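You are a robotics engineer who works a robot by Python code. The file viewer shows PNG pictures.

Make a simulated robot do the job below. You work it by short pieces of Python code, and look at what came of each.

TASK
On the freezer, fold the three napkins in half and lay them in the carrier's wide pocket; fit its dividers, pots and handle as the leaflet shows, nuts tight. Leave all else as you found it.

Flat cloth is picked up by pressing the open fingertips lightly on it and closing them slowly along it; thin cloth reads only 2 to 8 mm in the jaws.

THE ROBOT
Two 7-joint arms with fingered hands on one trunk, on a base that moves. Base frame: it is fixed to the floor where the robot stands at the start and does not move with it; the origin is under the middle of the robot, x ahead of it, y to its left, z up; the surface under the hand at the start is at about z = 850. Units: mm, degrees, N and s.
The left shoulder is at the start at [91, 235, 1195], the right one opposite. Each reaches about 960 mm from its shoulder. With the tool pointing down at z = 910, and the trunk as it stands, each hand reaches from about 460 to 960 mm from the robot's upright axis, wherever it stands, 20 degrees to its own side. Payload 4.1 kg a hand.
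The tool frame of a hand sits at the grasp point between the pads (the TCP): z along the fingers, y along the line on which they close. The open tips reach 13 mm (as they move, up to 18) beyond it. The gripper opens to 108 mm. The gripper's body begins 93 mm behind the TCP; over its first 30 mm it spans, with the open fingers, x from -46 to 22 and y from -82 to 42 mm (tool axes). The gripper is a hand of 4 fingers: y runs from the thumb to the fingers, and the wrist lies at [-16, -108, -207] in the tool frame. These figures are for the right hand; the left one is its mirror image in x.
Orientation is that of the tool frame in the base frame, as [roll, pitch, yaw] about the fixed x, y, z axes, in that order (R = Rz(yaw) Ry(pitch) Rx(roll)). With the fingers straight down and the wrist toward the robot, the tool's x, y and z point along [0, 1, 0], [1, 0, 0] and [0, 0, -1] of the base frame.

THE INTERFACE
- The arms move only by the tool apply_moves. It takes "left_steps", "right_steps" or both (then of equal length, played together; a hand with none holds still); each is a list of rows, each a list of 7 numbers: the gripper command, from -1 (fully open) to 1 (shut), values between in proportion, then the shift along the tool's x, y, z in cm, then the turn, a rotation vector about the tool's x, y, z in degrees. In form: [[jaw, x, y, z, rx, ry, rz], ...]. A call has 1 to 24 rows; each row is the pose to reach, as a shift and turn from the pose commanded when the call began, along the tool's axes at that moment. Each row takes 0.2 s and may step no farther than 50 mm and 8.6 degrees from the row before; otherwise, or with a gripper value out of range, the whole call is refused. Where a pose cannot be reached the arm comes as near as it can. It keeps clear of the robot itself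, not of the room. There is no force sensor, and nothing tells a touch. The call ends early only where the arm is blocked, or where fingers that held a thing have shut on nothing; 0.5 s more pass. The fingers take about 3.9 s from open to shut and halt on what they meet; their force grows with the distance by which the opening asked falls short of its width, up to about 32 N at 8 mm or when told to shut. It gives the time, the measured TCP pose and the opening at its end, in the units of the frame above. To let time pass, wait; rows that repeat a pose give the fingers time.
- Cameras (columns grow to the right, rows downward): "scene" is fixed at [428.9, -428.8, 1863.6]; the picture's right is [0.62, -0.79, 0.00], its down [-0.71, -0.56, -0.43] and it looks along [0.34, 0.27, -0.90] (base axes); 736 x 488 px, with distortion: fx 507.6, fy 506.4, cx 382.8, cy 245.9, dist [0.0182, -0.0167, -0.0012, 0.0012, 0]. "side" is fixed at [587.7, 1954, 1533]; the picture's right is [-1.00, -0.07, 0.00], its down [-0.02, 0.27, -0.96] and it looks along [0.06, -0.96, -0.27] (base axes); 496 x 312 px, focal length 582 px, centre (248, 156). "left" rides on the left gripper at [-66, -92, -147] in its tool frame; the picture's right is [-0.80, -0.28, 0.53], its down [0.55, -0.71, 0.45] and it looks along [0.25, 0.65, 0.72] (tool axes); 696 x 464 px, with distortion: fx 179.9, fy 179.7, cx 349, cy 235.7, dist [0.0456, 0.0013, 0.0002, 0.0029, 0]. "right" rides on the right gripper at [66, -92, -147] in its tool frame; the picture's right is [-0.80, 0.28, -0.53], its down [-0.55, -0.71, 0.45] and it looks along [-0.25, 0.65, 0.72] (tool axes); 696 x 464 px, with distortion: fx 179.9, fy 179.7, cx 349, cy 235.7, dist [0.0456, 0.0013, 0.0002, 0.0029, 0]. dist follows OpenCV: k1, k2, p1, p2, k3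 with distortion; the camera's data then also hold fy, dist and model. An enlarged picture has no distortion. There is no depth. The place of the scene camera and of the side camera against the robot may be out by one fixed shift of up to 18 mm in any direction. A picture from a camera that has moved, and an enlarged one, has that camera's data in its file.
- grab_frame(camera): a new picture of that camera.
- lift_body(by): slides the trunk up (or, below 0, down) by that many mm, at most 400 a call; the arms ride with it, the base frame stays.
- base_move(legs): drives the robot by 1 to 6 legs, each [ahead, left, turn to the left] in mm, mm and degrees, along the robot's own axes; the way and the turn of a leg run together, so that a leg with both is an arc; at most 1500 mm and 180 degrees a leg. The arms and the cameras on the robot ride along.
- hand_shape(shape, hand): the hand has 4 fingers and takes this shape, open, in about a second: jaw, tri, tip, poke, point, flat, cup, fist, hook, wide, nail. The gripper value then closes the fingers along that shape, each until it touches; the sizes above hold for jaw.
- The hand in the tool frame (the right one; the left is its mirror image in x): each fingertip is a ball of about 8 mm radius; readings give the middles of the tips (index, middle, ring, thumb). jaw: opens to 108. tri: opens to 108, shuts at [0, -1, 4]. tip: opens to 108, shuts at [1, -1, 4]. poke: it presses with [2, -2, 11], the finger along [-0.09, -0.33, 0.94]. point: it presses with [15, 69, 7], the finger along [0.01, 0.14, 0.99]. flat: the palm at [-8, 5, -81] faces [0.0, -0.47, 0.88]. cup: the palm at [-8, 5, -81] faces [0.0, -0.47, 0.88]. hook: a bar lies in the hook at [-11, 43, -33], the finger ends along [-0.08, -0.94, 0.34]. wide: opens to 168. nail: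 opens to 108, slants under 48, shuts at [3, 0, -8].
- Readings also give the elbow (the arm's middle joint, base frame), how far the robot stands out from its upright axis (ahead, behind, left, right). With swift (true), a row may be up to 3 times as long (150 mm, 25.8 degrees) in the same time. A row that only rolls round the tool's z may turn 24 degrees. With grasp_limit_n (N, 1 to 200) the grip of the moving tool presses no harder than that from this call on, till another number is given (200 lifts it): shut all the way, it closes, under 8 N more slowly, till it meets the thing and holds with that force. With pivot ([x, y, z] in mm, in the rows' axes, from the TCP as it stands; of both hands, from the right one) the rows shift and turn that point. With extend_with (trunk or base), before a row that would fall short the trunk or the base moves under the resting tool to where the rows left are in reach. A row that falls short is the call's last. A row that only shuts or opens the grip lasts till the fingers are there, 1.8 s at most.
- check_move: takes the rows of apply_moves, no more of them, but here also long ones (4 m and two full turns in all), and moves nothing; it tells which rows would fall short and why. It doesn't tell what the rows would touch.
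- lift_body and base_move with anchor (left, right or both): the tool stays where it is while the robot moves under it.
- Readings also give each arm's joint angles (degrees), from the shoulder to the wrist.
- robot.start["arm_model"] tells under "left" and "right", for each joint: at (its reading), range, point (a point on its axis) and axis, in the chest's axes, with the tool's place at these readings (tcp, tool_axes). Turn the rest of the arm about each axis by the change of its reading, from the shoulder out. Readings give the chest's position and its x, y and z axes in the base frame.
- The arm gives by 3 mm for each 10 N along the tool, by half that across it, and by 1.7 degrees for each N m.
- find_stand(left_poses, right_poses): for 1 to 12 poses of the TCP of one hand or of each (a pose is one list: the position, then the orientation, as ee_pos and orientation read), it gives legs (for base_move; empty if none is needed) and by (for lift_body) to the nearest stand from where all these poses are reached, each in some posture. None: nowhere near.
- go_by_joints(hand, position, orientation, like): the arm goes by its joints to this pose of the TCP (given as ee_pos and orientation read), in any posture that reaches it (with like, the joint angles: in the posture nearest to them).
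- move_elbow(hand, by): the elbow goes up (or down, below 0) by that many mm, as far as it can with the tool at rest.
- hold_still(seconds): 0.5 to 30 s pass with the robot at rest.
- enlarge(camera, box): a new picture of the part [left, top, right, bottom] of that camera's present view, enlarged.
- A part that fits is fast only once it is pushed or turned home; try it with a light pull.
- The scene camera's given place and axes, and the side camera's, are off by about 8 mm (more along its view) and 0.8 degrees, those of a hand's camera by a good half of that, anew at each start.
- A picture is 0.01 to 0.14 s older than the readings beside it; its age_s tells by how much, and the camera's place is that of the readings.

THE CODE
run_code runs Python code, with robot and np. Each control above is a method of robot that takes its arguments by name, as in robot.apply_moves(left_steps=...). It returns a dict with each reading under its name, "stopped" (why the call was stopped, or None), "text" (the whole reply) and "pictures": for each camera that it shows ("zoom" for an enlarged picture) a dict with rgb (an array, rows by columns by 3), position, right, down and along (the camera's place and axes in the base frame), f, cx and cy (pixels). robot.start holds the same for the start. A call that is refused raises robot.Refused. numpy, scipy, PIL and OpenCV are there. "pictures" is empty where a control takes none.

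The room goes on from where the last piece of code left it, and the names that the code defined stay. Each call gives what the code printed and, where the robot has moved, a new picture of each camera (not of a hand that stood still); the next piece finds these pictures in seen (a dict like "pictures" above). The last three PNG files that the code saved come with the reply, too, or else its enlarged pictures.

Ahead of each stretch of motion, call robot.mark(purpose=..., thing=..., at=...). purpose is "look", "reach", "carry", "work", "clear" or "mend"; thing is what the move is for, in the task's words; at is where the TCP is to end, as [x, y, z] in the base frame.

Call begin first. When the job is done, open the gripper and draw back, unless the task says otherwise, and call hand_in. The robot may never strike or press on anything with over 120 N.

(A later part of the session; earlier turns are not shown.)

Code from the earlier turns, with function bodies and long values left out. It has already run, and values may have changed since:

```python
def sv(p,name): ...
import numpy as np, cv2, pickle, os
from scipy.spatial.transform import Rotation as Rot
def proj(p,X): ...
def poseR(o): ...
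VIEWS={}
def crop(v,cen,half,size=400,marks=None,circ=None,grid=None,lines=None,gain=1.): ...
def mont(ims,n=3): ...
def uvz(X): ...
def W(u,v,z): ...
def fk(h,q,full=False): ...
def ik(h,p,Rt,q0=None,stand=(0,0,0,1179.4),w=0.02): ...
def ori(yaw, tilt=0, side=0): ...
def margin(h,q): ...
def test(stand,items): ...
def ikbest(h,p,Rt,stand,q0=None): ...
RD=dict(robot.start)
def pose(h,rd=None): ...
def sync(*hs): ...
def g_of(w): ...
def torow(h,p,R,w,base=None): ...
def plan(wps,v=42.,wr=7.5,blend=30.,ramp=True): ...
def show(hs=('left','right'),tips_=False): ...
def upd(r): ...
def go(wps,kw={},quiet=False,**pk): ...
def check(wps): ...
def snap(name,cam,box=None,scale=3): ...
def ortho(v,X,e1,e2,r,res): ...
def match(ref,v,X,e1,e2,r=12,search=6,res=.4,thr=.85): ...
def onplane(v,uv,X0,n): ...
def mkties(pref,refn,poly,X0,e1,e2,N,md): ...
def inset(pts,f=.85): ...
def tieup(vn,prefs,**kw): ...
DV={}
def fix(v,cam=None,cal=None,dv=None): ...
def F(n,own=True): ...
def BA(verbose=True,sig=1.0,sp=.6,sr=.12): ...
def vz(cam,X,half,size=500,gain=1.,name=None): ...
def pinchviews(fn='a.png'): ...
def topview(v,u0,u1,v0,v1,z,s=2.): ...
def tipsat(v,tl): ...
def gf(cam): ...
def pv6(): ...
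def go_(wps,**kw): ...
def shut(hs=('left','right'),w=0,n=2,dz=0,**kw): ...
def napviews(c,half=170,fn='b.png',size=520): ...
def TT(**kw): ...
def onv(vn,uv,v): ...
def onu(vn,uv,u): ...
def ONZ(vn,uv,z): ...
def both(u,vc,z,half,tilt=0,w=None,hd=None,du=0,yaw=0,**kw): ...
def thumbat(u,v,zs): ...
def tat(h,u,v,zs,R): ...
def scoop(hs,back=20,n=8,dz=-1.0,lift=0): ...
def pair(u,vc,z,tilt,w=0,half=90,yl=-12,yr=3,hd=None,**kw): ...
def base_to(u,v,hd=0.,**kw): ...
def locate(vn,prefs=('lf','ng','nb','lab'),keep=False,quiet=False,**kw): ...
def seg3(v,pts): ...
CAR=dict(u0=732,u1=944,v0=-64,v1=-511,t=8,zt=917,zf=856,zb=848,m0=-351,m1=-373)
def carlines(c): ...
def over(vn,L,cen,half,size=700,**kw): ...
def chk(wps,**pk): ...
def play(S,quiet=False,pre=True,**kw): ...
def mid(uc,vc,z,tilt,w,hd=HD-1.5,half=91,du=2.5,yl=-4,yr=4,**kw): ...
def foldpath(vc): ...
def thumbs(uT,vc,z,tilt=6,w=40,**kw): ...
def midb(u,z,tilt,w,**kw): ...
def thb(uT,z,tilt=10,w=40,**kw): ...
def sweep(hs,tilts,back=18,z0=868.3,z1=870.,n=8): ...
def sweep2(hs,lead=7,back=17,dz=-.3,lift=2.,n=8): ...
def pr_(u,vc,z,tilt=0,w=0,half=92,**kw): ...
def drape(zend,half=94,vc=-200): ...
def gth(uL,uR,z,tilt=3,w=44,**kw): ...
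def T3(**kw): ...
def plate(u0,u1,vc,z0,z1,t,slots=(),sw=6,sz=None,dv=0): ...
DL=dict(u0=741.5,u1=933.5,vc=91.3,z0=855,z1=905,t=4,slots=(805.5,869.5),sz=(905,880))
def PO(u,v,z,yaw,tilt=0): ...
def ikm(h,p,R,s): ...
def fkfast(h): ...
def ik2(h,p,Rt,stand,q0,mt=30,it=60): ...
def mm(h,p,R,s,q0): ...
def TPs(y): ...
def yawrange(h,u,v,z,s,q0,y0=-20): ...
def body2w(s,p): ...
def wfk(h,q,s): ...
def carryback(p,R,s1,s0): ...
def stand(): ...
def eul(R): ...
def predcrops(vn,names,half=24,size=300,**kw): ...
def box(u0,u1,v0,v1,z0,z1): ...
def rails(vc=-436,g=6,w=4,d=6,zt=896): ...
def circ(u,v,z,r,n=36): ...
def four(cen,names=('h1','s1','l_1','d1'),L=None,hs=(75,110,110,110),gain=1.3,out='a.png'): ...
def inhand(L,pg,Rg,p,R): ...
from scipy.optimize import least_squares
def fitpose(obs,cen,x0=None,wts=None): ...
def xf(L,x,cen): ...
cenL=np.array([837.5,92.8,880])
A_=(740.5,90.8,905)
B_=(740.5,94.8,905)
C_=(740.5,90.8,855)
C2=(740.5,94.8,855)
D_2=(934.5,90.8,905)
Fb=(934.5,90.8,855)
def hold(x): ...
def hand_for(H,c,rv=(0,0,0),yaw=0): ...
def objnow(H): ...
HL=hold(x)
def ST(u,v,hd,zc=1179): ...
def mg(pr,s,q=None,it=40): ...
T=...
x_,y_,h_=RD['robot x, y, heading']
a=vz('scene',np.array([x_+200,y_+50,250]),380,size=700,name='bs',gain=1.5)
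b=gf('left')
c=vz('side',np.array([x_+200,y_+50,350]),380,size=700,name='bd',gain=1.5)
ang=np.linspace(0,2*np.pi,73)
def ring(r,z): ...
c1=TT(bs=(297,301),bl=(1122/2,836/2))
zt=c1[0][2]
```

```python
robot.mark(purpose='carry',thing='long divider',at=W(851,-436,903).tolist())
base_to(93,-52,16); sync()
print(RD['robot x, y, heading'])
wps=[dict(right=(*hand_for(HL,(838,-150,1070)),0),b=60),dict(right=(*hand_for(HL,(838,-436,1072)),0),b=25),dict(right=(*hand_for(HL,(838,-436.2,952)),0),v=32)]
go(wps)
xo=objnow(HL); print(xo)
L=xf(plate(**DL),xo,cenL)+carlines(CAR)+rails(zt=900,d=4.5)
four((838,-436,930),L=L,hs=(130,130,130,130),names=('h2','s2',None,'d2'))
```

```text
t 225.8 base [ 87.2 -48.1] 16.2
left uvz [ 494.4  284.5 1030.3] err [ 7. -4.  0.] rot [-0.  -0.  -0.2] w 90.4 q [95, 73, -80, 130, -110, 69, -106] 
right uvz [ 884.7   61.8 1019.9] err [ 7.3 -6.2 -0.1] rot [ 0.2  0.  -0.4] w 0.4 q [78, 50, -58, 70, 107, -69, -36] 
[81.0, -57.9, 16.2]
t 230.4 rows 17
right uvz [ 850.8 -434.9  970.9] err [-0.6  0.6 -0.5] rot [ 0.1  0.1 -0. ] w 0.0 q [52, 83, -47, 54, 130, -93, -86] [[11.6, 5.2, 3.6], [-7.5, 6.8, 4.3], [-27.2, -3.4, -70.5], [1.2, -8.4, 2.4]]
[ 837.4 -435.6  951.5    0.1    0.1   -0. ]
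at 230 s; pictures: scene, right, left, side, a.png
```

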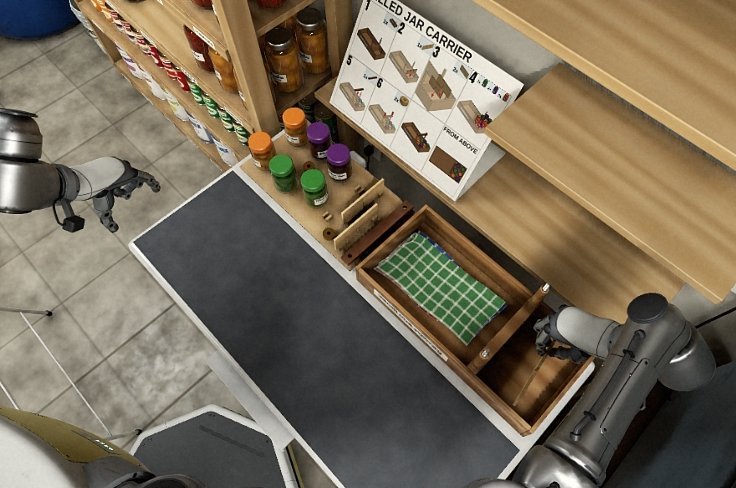

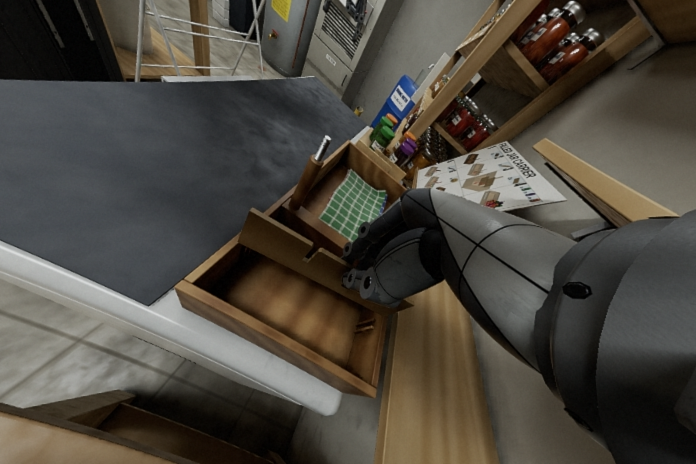

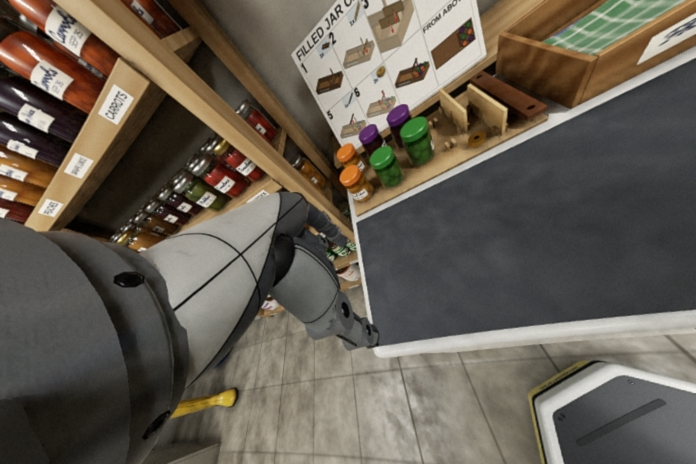

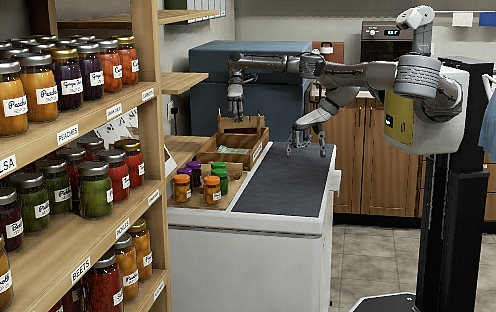

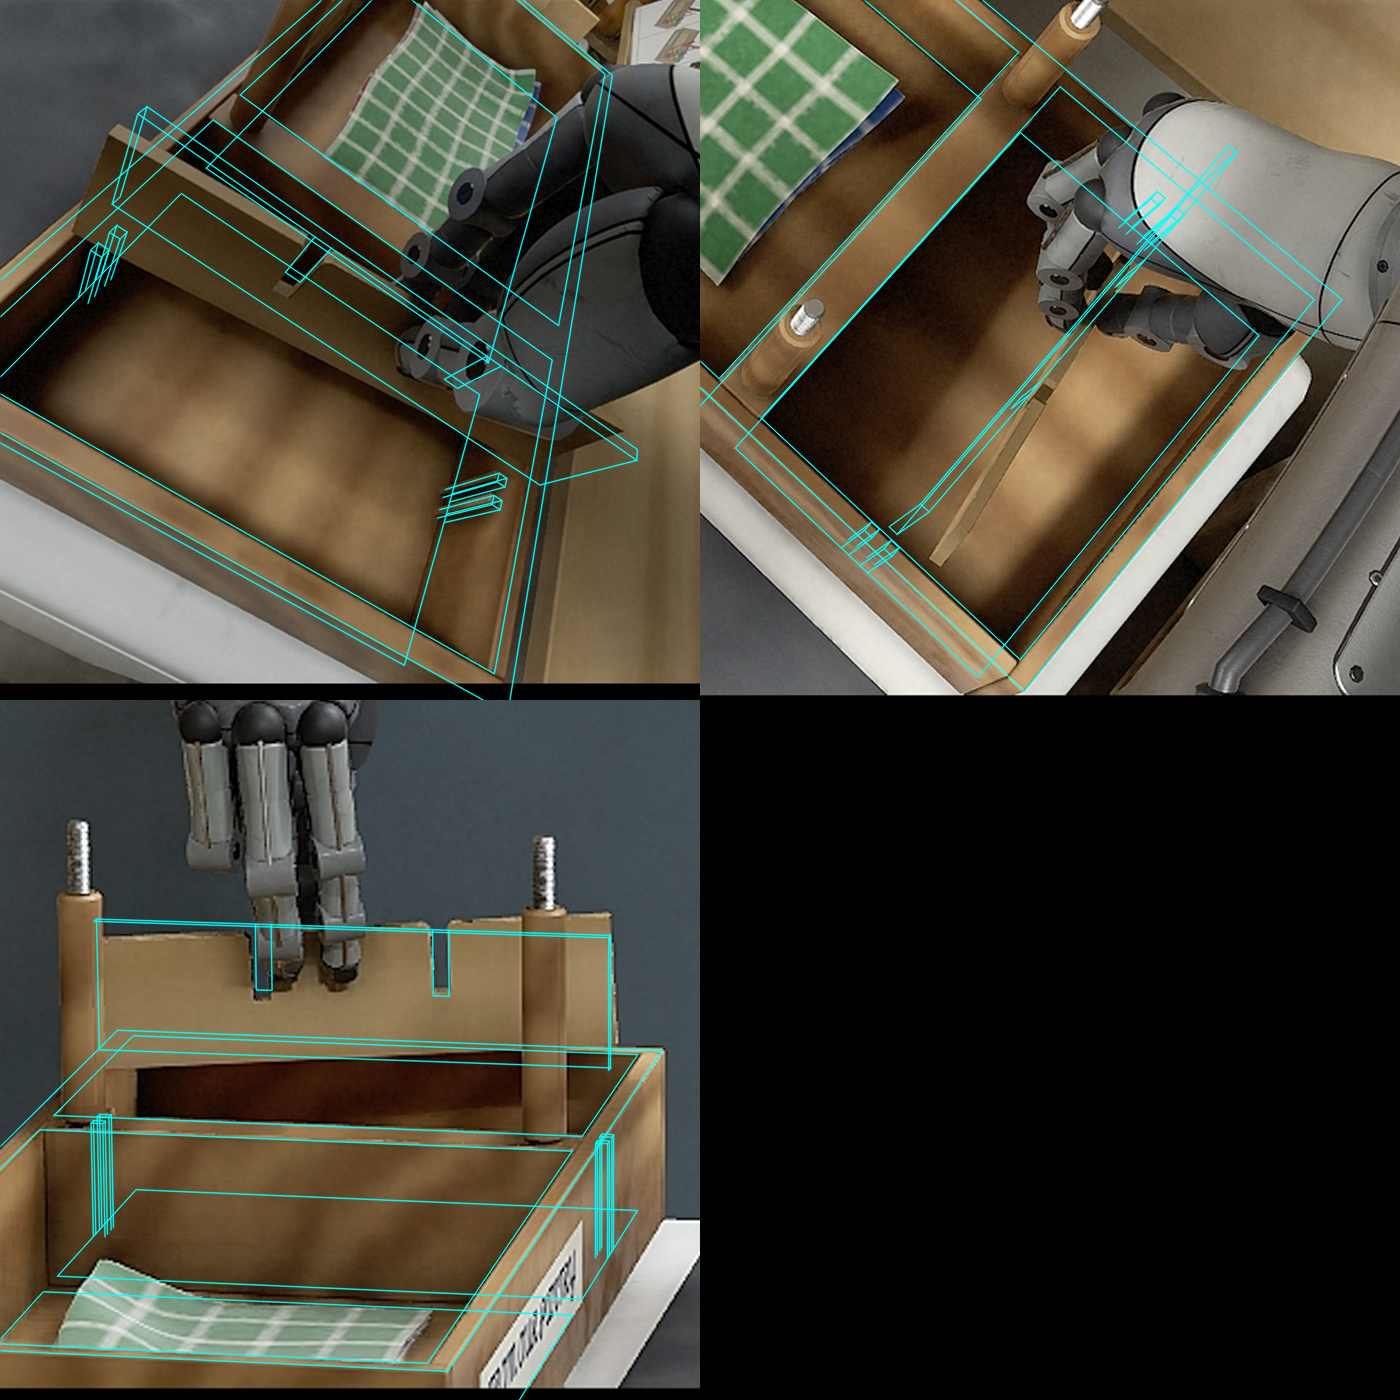

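```python
ims=[]
LC=carlines(CAR)+rails(zt=900,d=4.5)
for cam,q,h,g in (('right',(745,-440,915),45,2.),('right',(935,-432,915),45,2.),('scene',(745,-445,930),45,1.6),('side',(745,-445,950),45,1.3),('side',(930,-425,950),45,1.3),('right',(745,-500,917),30,1.5)):
    n='y%d'%len(ims); vz(cam,W(*q),h,size=600,name=n,gain=g); v=F(n); ims.append(crop(v,(300,300),300,600,grid=50))
sv(mont(ims,3),'a.png')
ims=[crop(F('y%d'%i),(300,300),300,600,lines=[seg3(F('y%d'%i),l) for l in LC]) for i in (0,1,2,5)]
sv(mont(ims,2),'b.png')
```

```text
at 230 s; pictures: a.png, b.png
```

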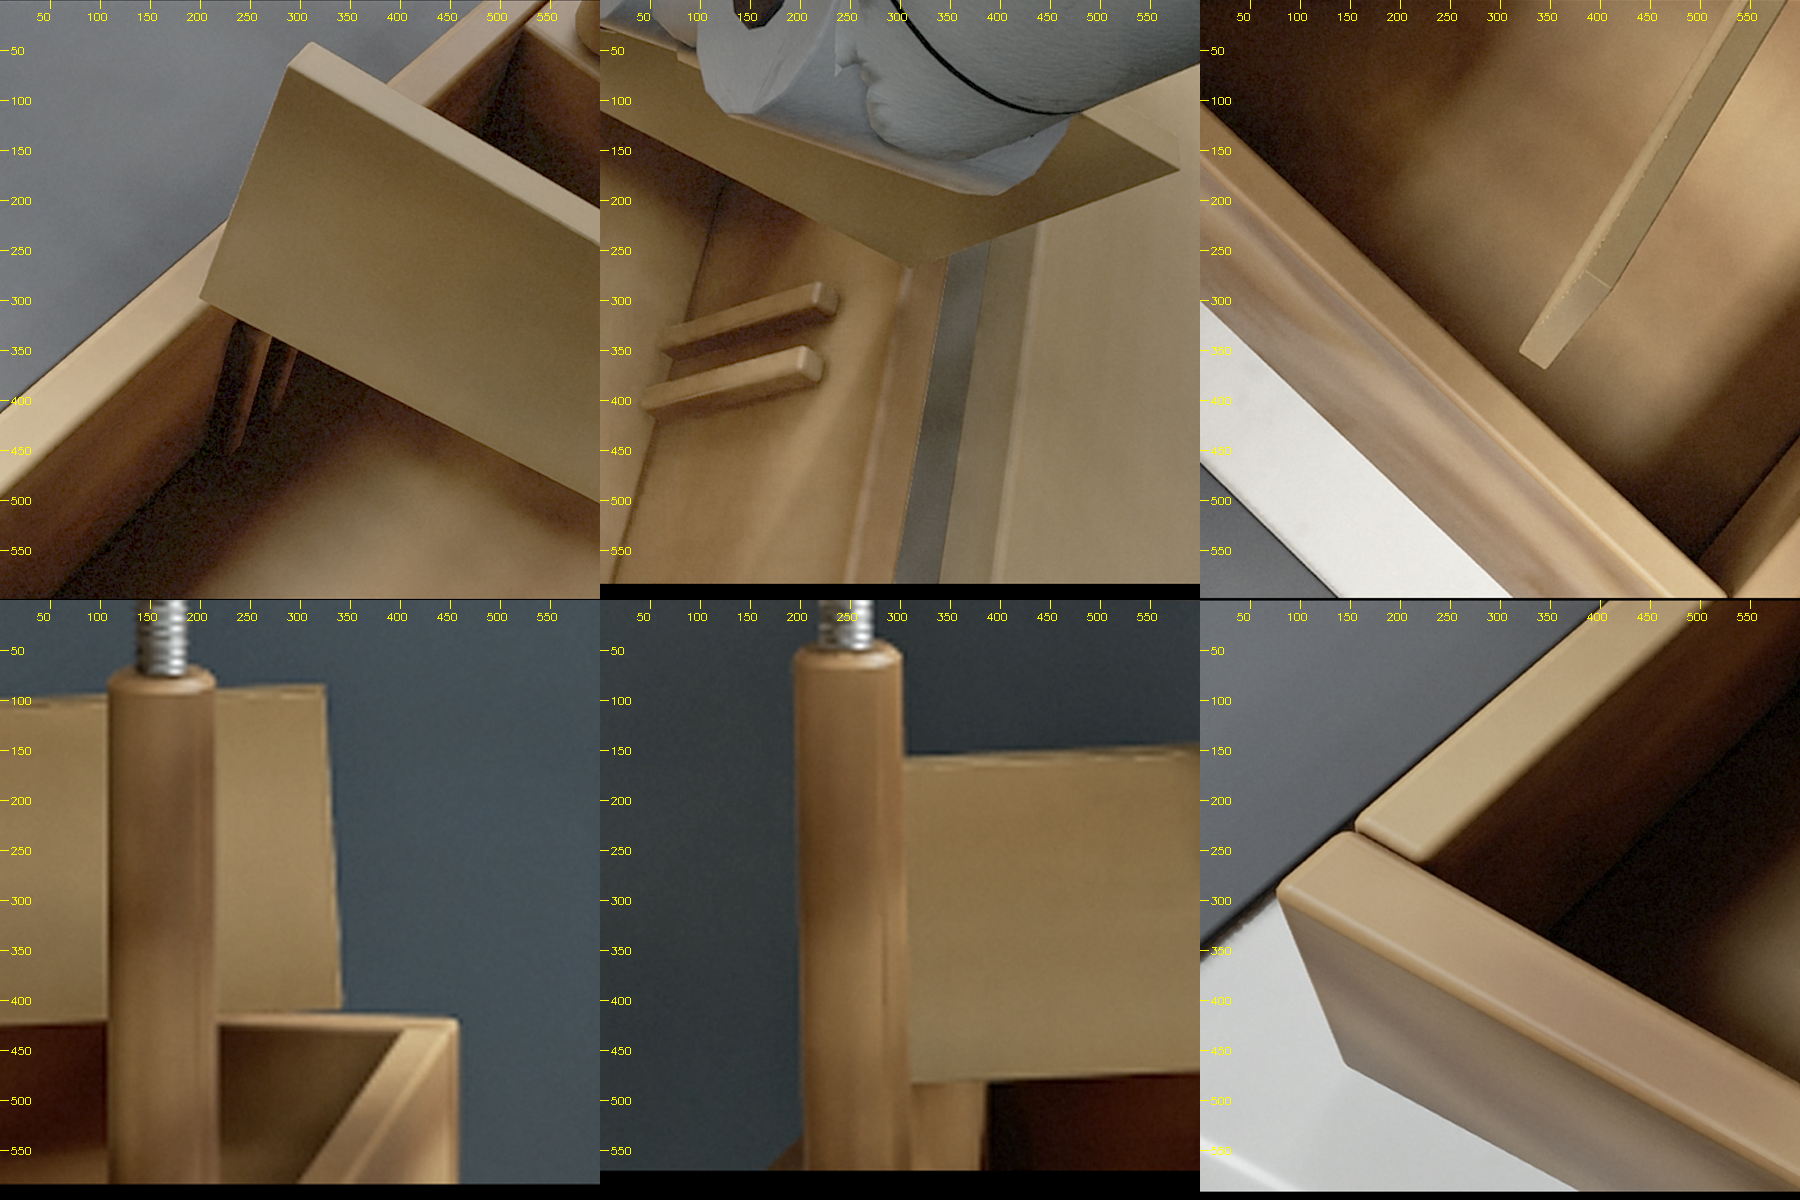

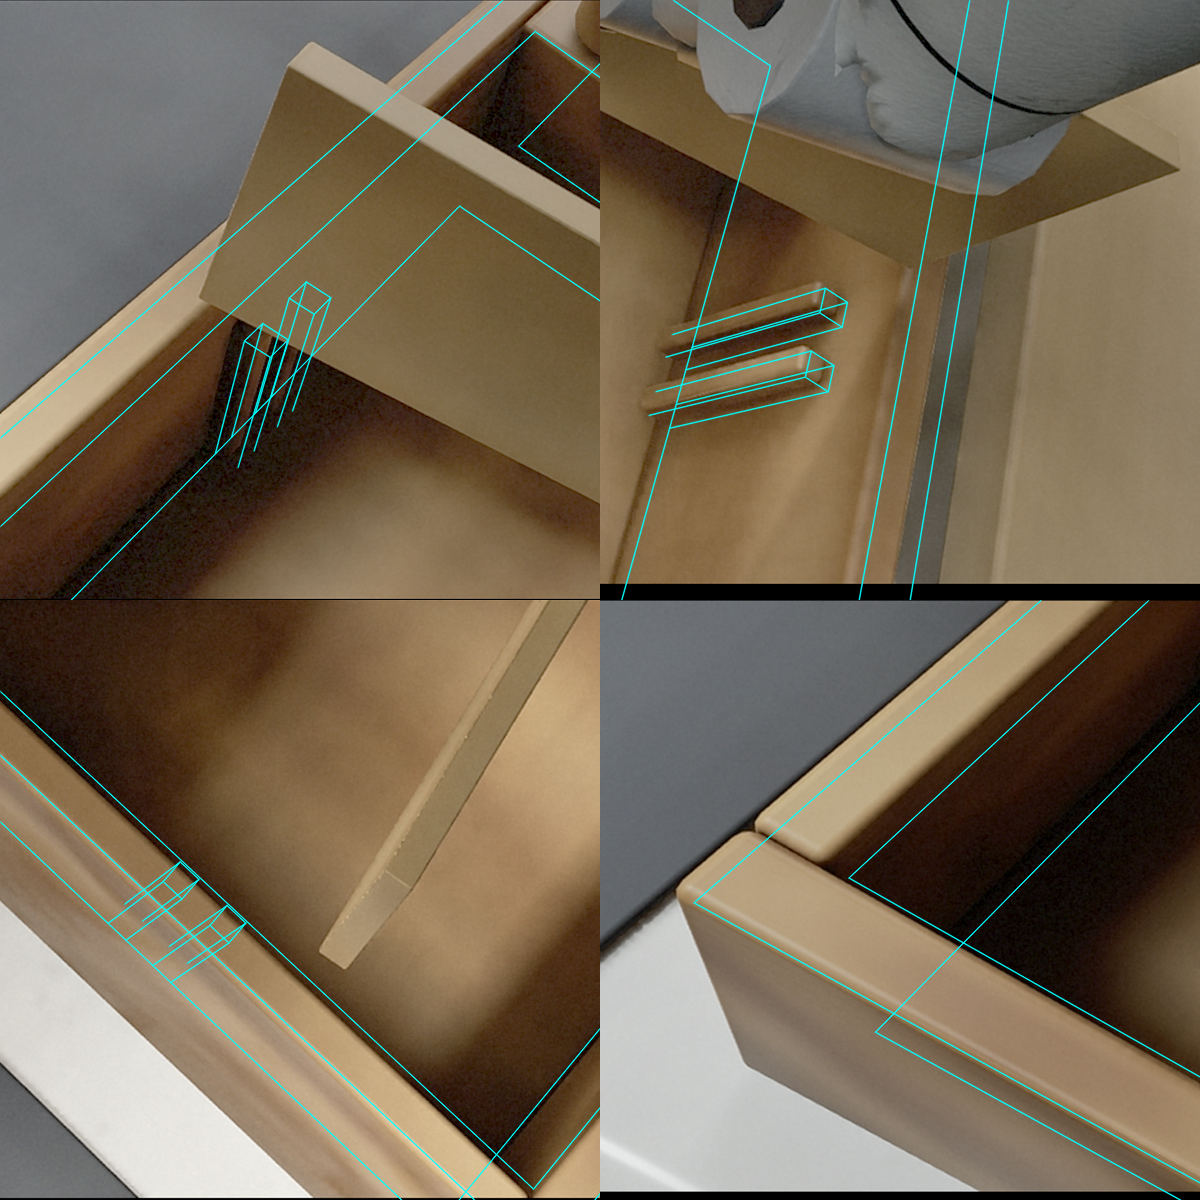

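```python
CP=dict(nr=(740,-500.5,917),fr=(936,-500.5,917),nm=(740,-371.5,917),bN=(751.3,-360.5,1028),fl=(936,-69,917),nl=(740,-69,917))
ims=[]
for cam in('right','scene'):
    for k,q in CP.items():
        n='c_%s_%s'%(cam,k); vz(cam,W(*q),18,size=300,name=n,gain=1.6); v=F(n); ims.append(crop(v,(150,150),150,300,grid=50,lines=[seg3(v,l) for l in LC],marks=proj(v,W(*q))))
sv(mont(ims,6),'a.png')
ims=[crop(F('c_%s_%s'%(cam,k)),(150,150),150,300,grid=50) for cam in('right','scene') for k in CP]
sv(mont(ims,6),'b.png')
```

```text
at 230 s; pictures: a.png, b.png
```

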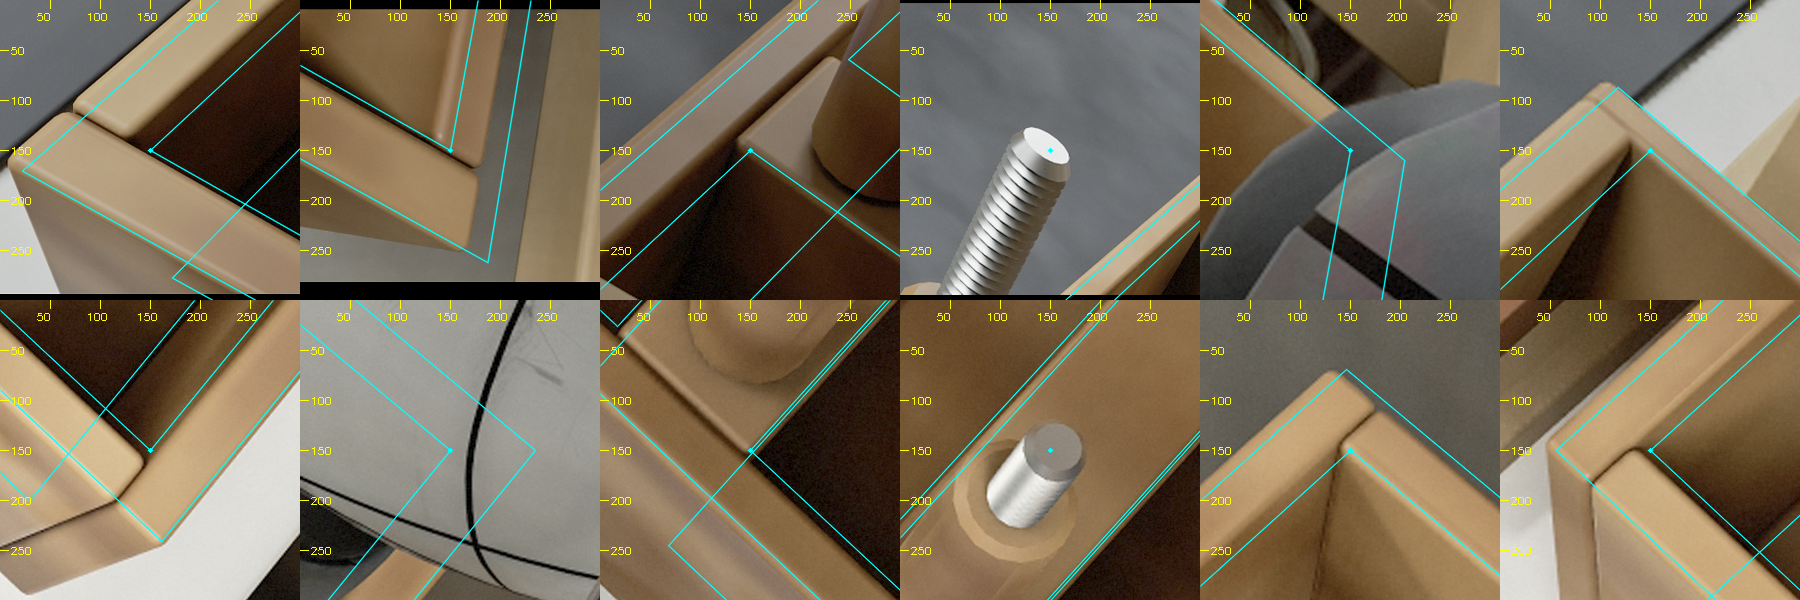

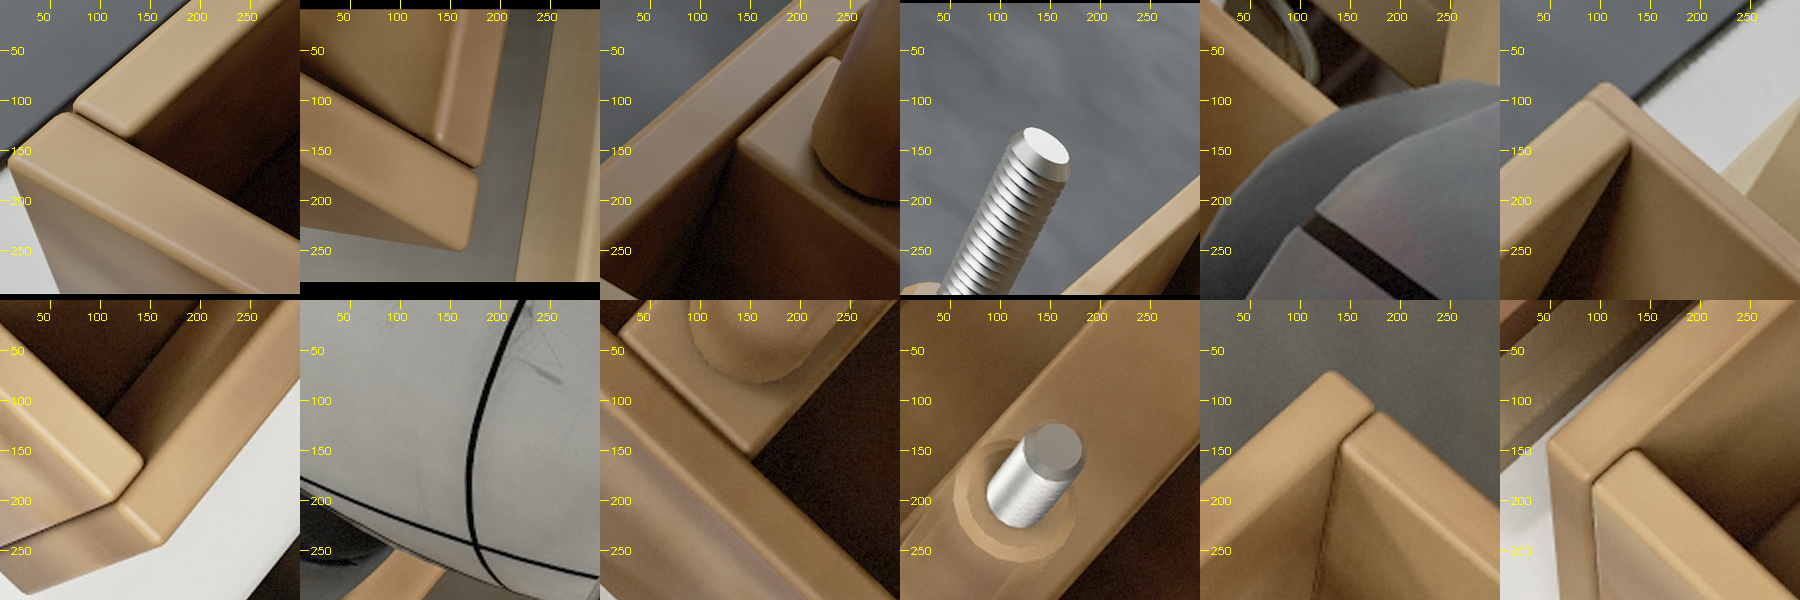

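```python
def fitall(obs,fixo,cen,x0,FP,dv0=np.zeros(6),sdv=(1.5,.3),sp=.8,wts={'side':.5}):
    """obs: (view, model pt, px); fixo: (view,key,px); FP: dict key->uvz prior"""
    cen=np.array(cen,float); keys=sorted({o[1] for o in fixo})
    def res(x):
        Rm=Rot.from_rotvec(np.radians(x[3:6])).as_matrix(); o=[]; FV={}
        def gv(n):
            if n not in FV: FV[n]=fix(VIEWS[n],dv=x[6:12] if VIEWS[n]['cam']=='right' else None)
            return FV[n]
        pts=[(vn,Rm@(np.array(q)-cen)+x[:3],uv) for vn,q,uv in obs]+[(vn,np.array(FP[k])+x[12+3*keys.index(k):15+3*keys.index(k)],uv) for vn,k,uv in fixo]
        for vn,q,uv in pts:
            v=gv(vn); X=W(*q); d=(X-v['position'])@v['along']; o+=list((proj(v,X)[0]-uv)*d/v['f']*wts.get(v['cam'],1.)/.35)
        return np.r_[o,(x[6:9]-dv0[:3])/sdv[0],(x[9:12]-dv0[3:])/sdv[1],x[12:]/sp]
    s=least_squares(res,np.r_[x0,dv0,np.zeros(3*len(keys))]); n=len(obs)+len(fixo)
    print('pose',s.x[:6].round(2),'dv',uvz(s.x[6:9]),uvz(s.x[9:12]*10)/10); print('res',(s.fun[:2*n]*.35).reshape(-1,2).round(1).tolist())
    FP2={k:np.array(FP[k])+s.x[12+3*i:15+3*i] for i,k in enumerate(keys)}; print({k:v.round(1).tolist() for k,v in FP2.items()})
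    return s.x[:6],s.x[6:12],FP2
obs=[('y0',B_,(311,41)),('y0',A_,(288,67)),('y0',C_,(199,298)),('y1',D_2,(580,170)),('y1',Fb,(315,268)),
('y2',B_,(386,270)),('y2',A_,(411,288)),('y2',C2,(319,351)),('y2',C_,(346,370)),('y3',B_,(324,85)),('y3',C2,(343,408))]
fo=[('c_right_nr','nr',(135,139)),('c_scene_nr','nr',(146,161)),('c_right_fr','fr',(138,146)),('c_right_nm','nm',(136,143)),('c_scene_nm','nm',(151,156)),('c_right_bN','bN',(147,145)),('c_scene_bN','bN',(153,150)),('c_right_nl','nl',(132,143)),('c_scene_nl','nl',(137,148))]
x,dv,FP2=fitall(obs,fo,cenL,[838,-436,952,0,4,10],CP)
for n in('y0','y1','y5','h2'): DV[n]=dv
Lx=xf(plate(**DL),x,cenL)
CAR2=dict(CAR,u0=731.2,u1=943.4)
def rails2(vc=-436.2,g=6,w=4,d=4,zt=900): return sum([box(a,a+d,vc+s*g/2,vc+s*(g/2+w),856,zt) for a in(CAR2['u0']+8,CAR2['u1']-8-d) for s in(1,-1)],[])
LC=carlines(CAR2)+rails2()
ims=[crop(F('y%d'%i),(300,300),300,600,lines=[seg3(F('y%d'%i),l) for l in LC+Lx]) for i in range(6)]
sv(mont(ims,3),'a.png')
```

```text
pose [ 837.6 -439.3  951.9   -4.8    2.8    7.8] dv [ 1.  -0.5  0.7] [ 0.1 -0.1 -0.1]
res [[-0.1, 0.3], [0.3, -0.3], [0.1, -0.1], [0.4, -0.1], [-0.4, 0.1], [0.1, 0.4], [-0.1, 0.0], [0.4, 0.4], [-0.4, -0.2], [-0.3, 0.3], [-0.3, -0.1], [-0.2, 0.2], [-0.0, -0.4], [0.0, -0.1], [0.0, 0.1], [-0.1, -0.1], [-0.2, 0.1], [-0.0, -0.2], [0.1, -0.0], [0.2, 0.1]]
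{'bN': [751.5, -360.7, 1028.5], 'fr': [936.0, -501.0, 916.9], 'nl': [739.2, -67.9, 916.9], 'nm': [739.5, -372.0, 917.3], 'nr': [738.8, -500.7, 917.0]}
at 230 s; pictures: a.png
```

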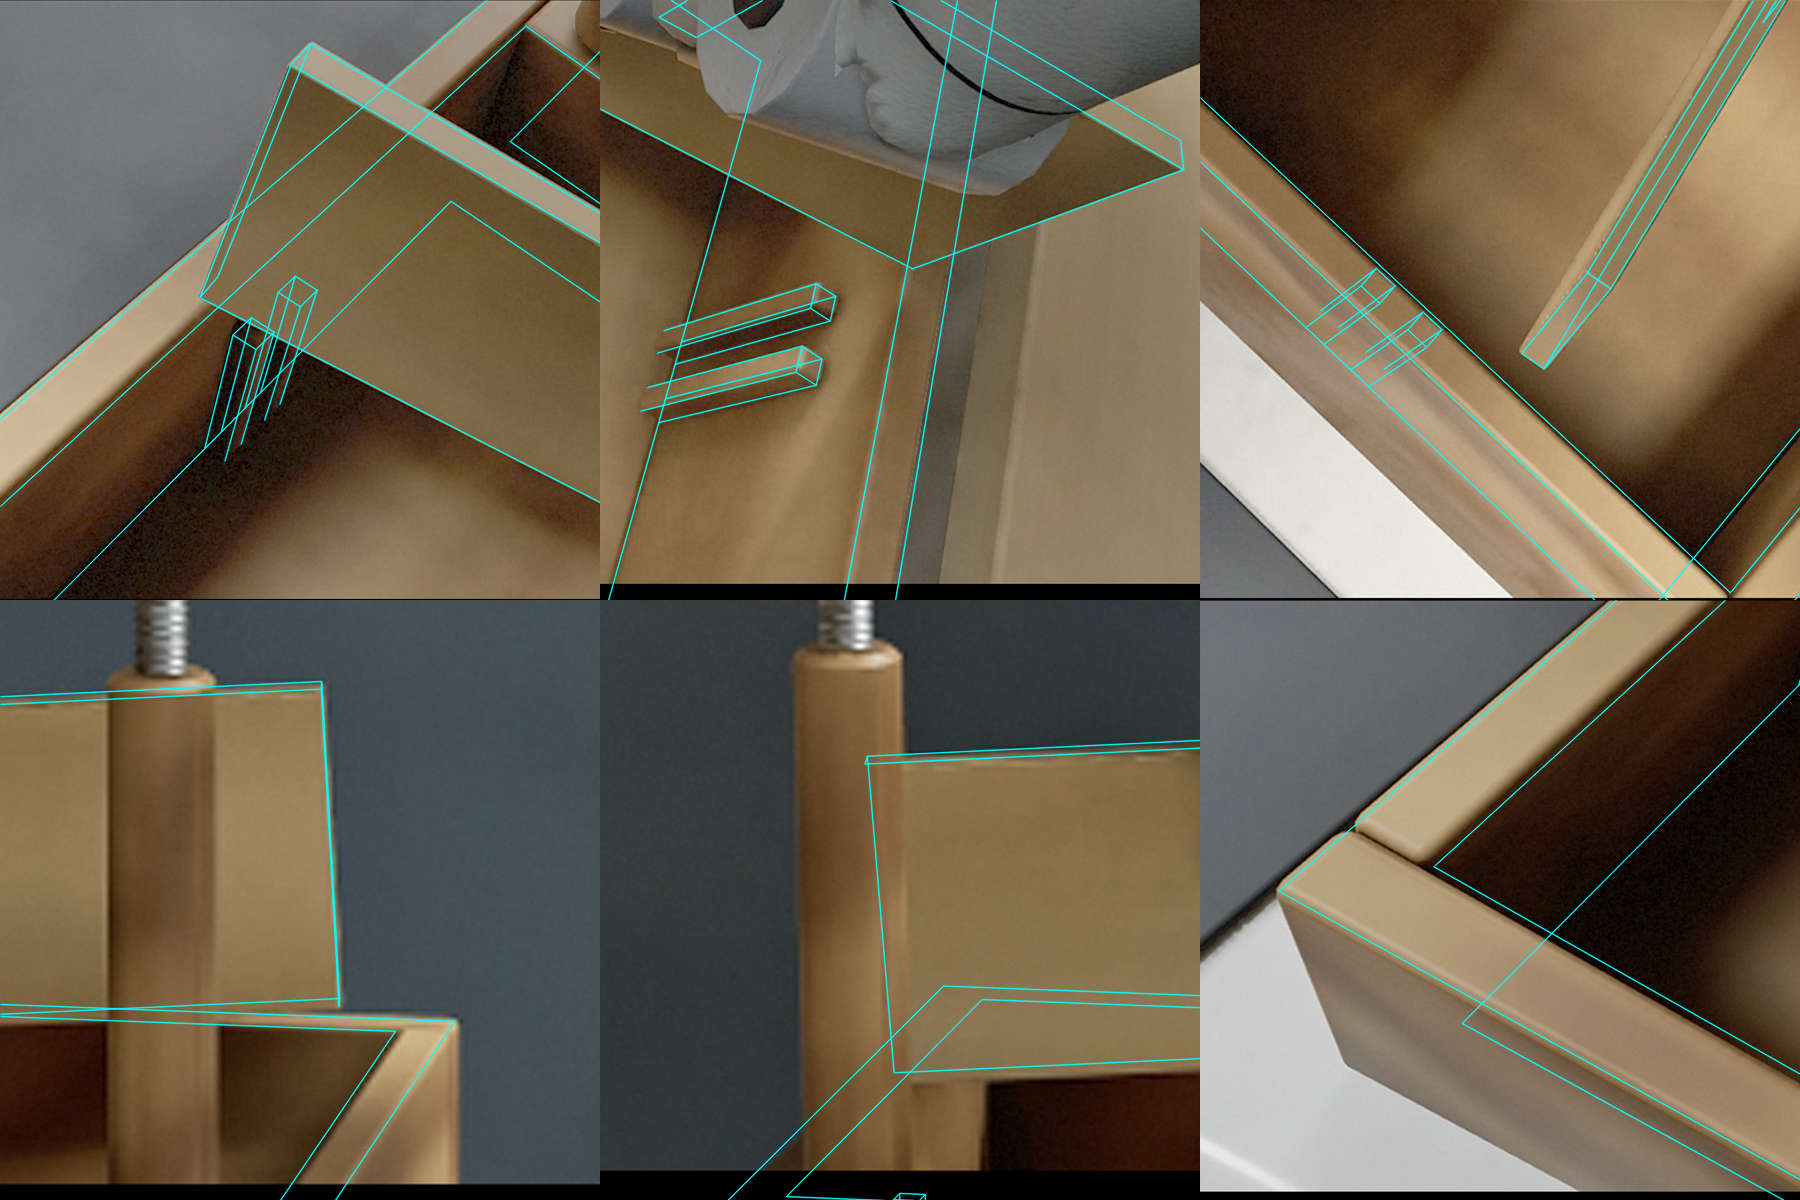

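```python
HL=hold(x); PC=(837.4,-436.3)
go([dict(right=(*hand_for(HL,(*PC,945)),0))],wr=2.5,v=8)
def look6(H,model,cen,spec,LC,dv):
    xo=objnow(H); print('expected',xo.round(2)); Lx=xf(model,xo,cen); ims=[]
    for cam,q,h,g in spec:
        n='y%d'%len(ims); vz(cam,W(*q),h,size=600,name=n,gain=g); DV[n]=dv if cam=='right' else None
        v=F(n); ims.append(crop(v,(300,300),300,600,grid=50,lines=[seg3(v,l) for l in LC+Lx]))
    sv(mont(ims,3),'a.png'); sv(mont([crop(F('y%d'%i),(300,300),300,600,grid=50) for i in range(len(spec))],3),'b.png')
spec=(('right',(742,-436,930),45,2.),('right',(935,-436,930),45,2.),('scene',(745,-436,930),45,1.6),('side',(745,-436,945),45,1.3),('side',(930,-436,945),45,1.3),('scene',(900,-436,920),60,1.6))
look6(HL,plate(**DL),cenL,spec,LC,dv)
```

```text
t 231.9 rows 5
right uvz [ 849.4 -434.8  964.6] err [-0.5  0.5 -0.2] rot [ 0.1 -0.   0.2] w 0.0 q [45, 88, -44, 59, 138, -83, -84] [[7.6, 6.7, 3.7], [-7.2, 6.8, 4.8], [-27.2, -3.4, -70.5], [0.9, -8.7, 2.0]]
expected [ 836.9 -435.8  944.8    0.1   -0.     0.2]
at 232 s; pictures: scene, right, side, a.png, b.png
```

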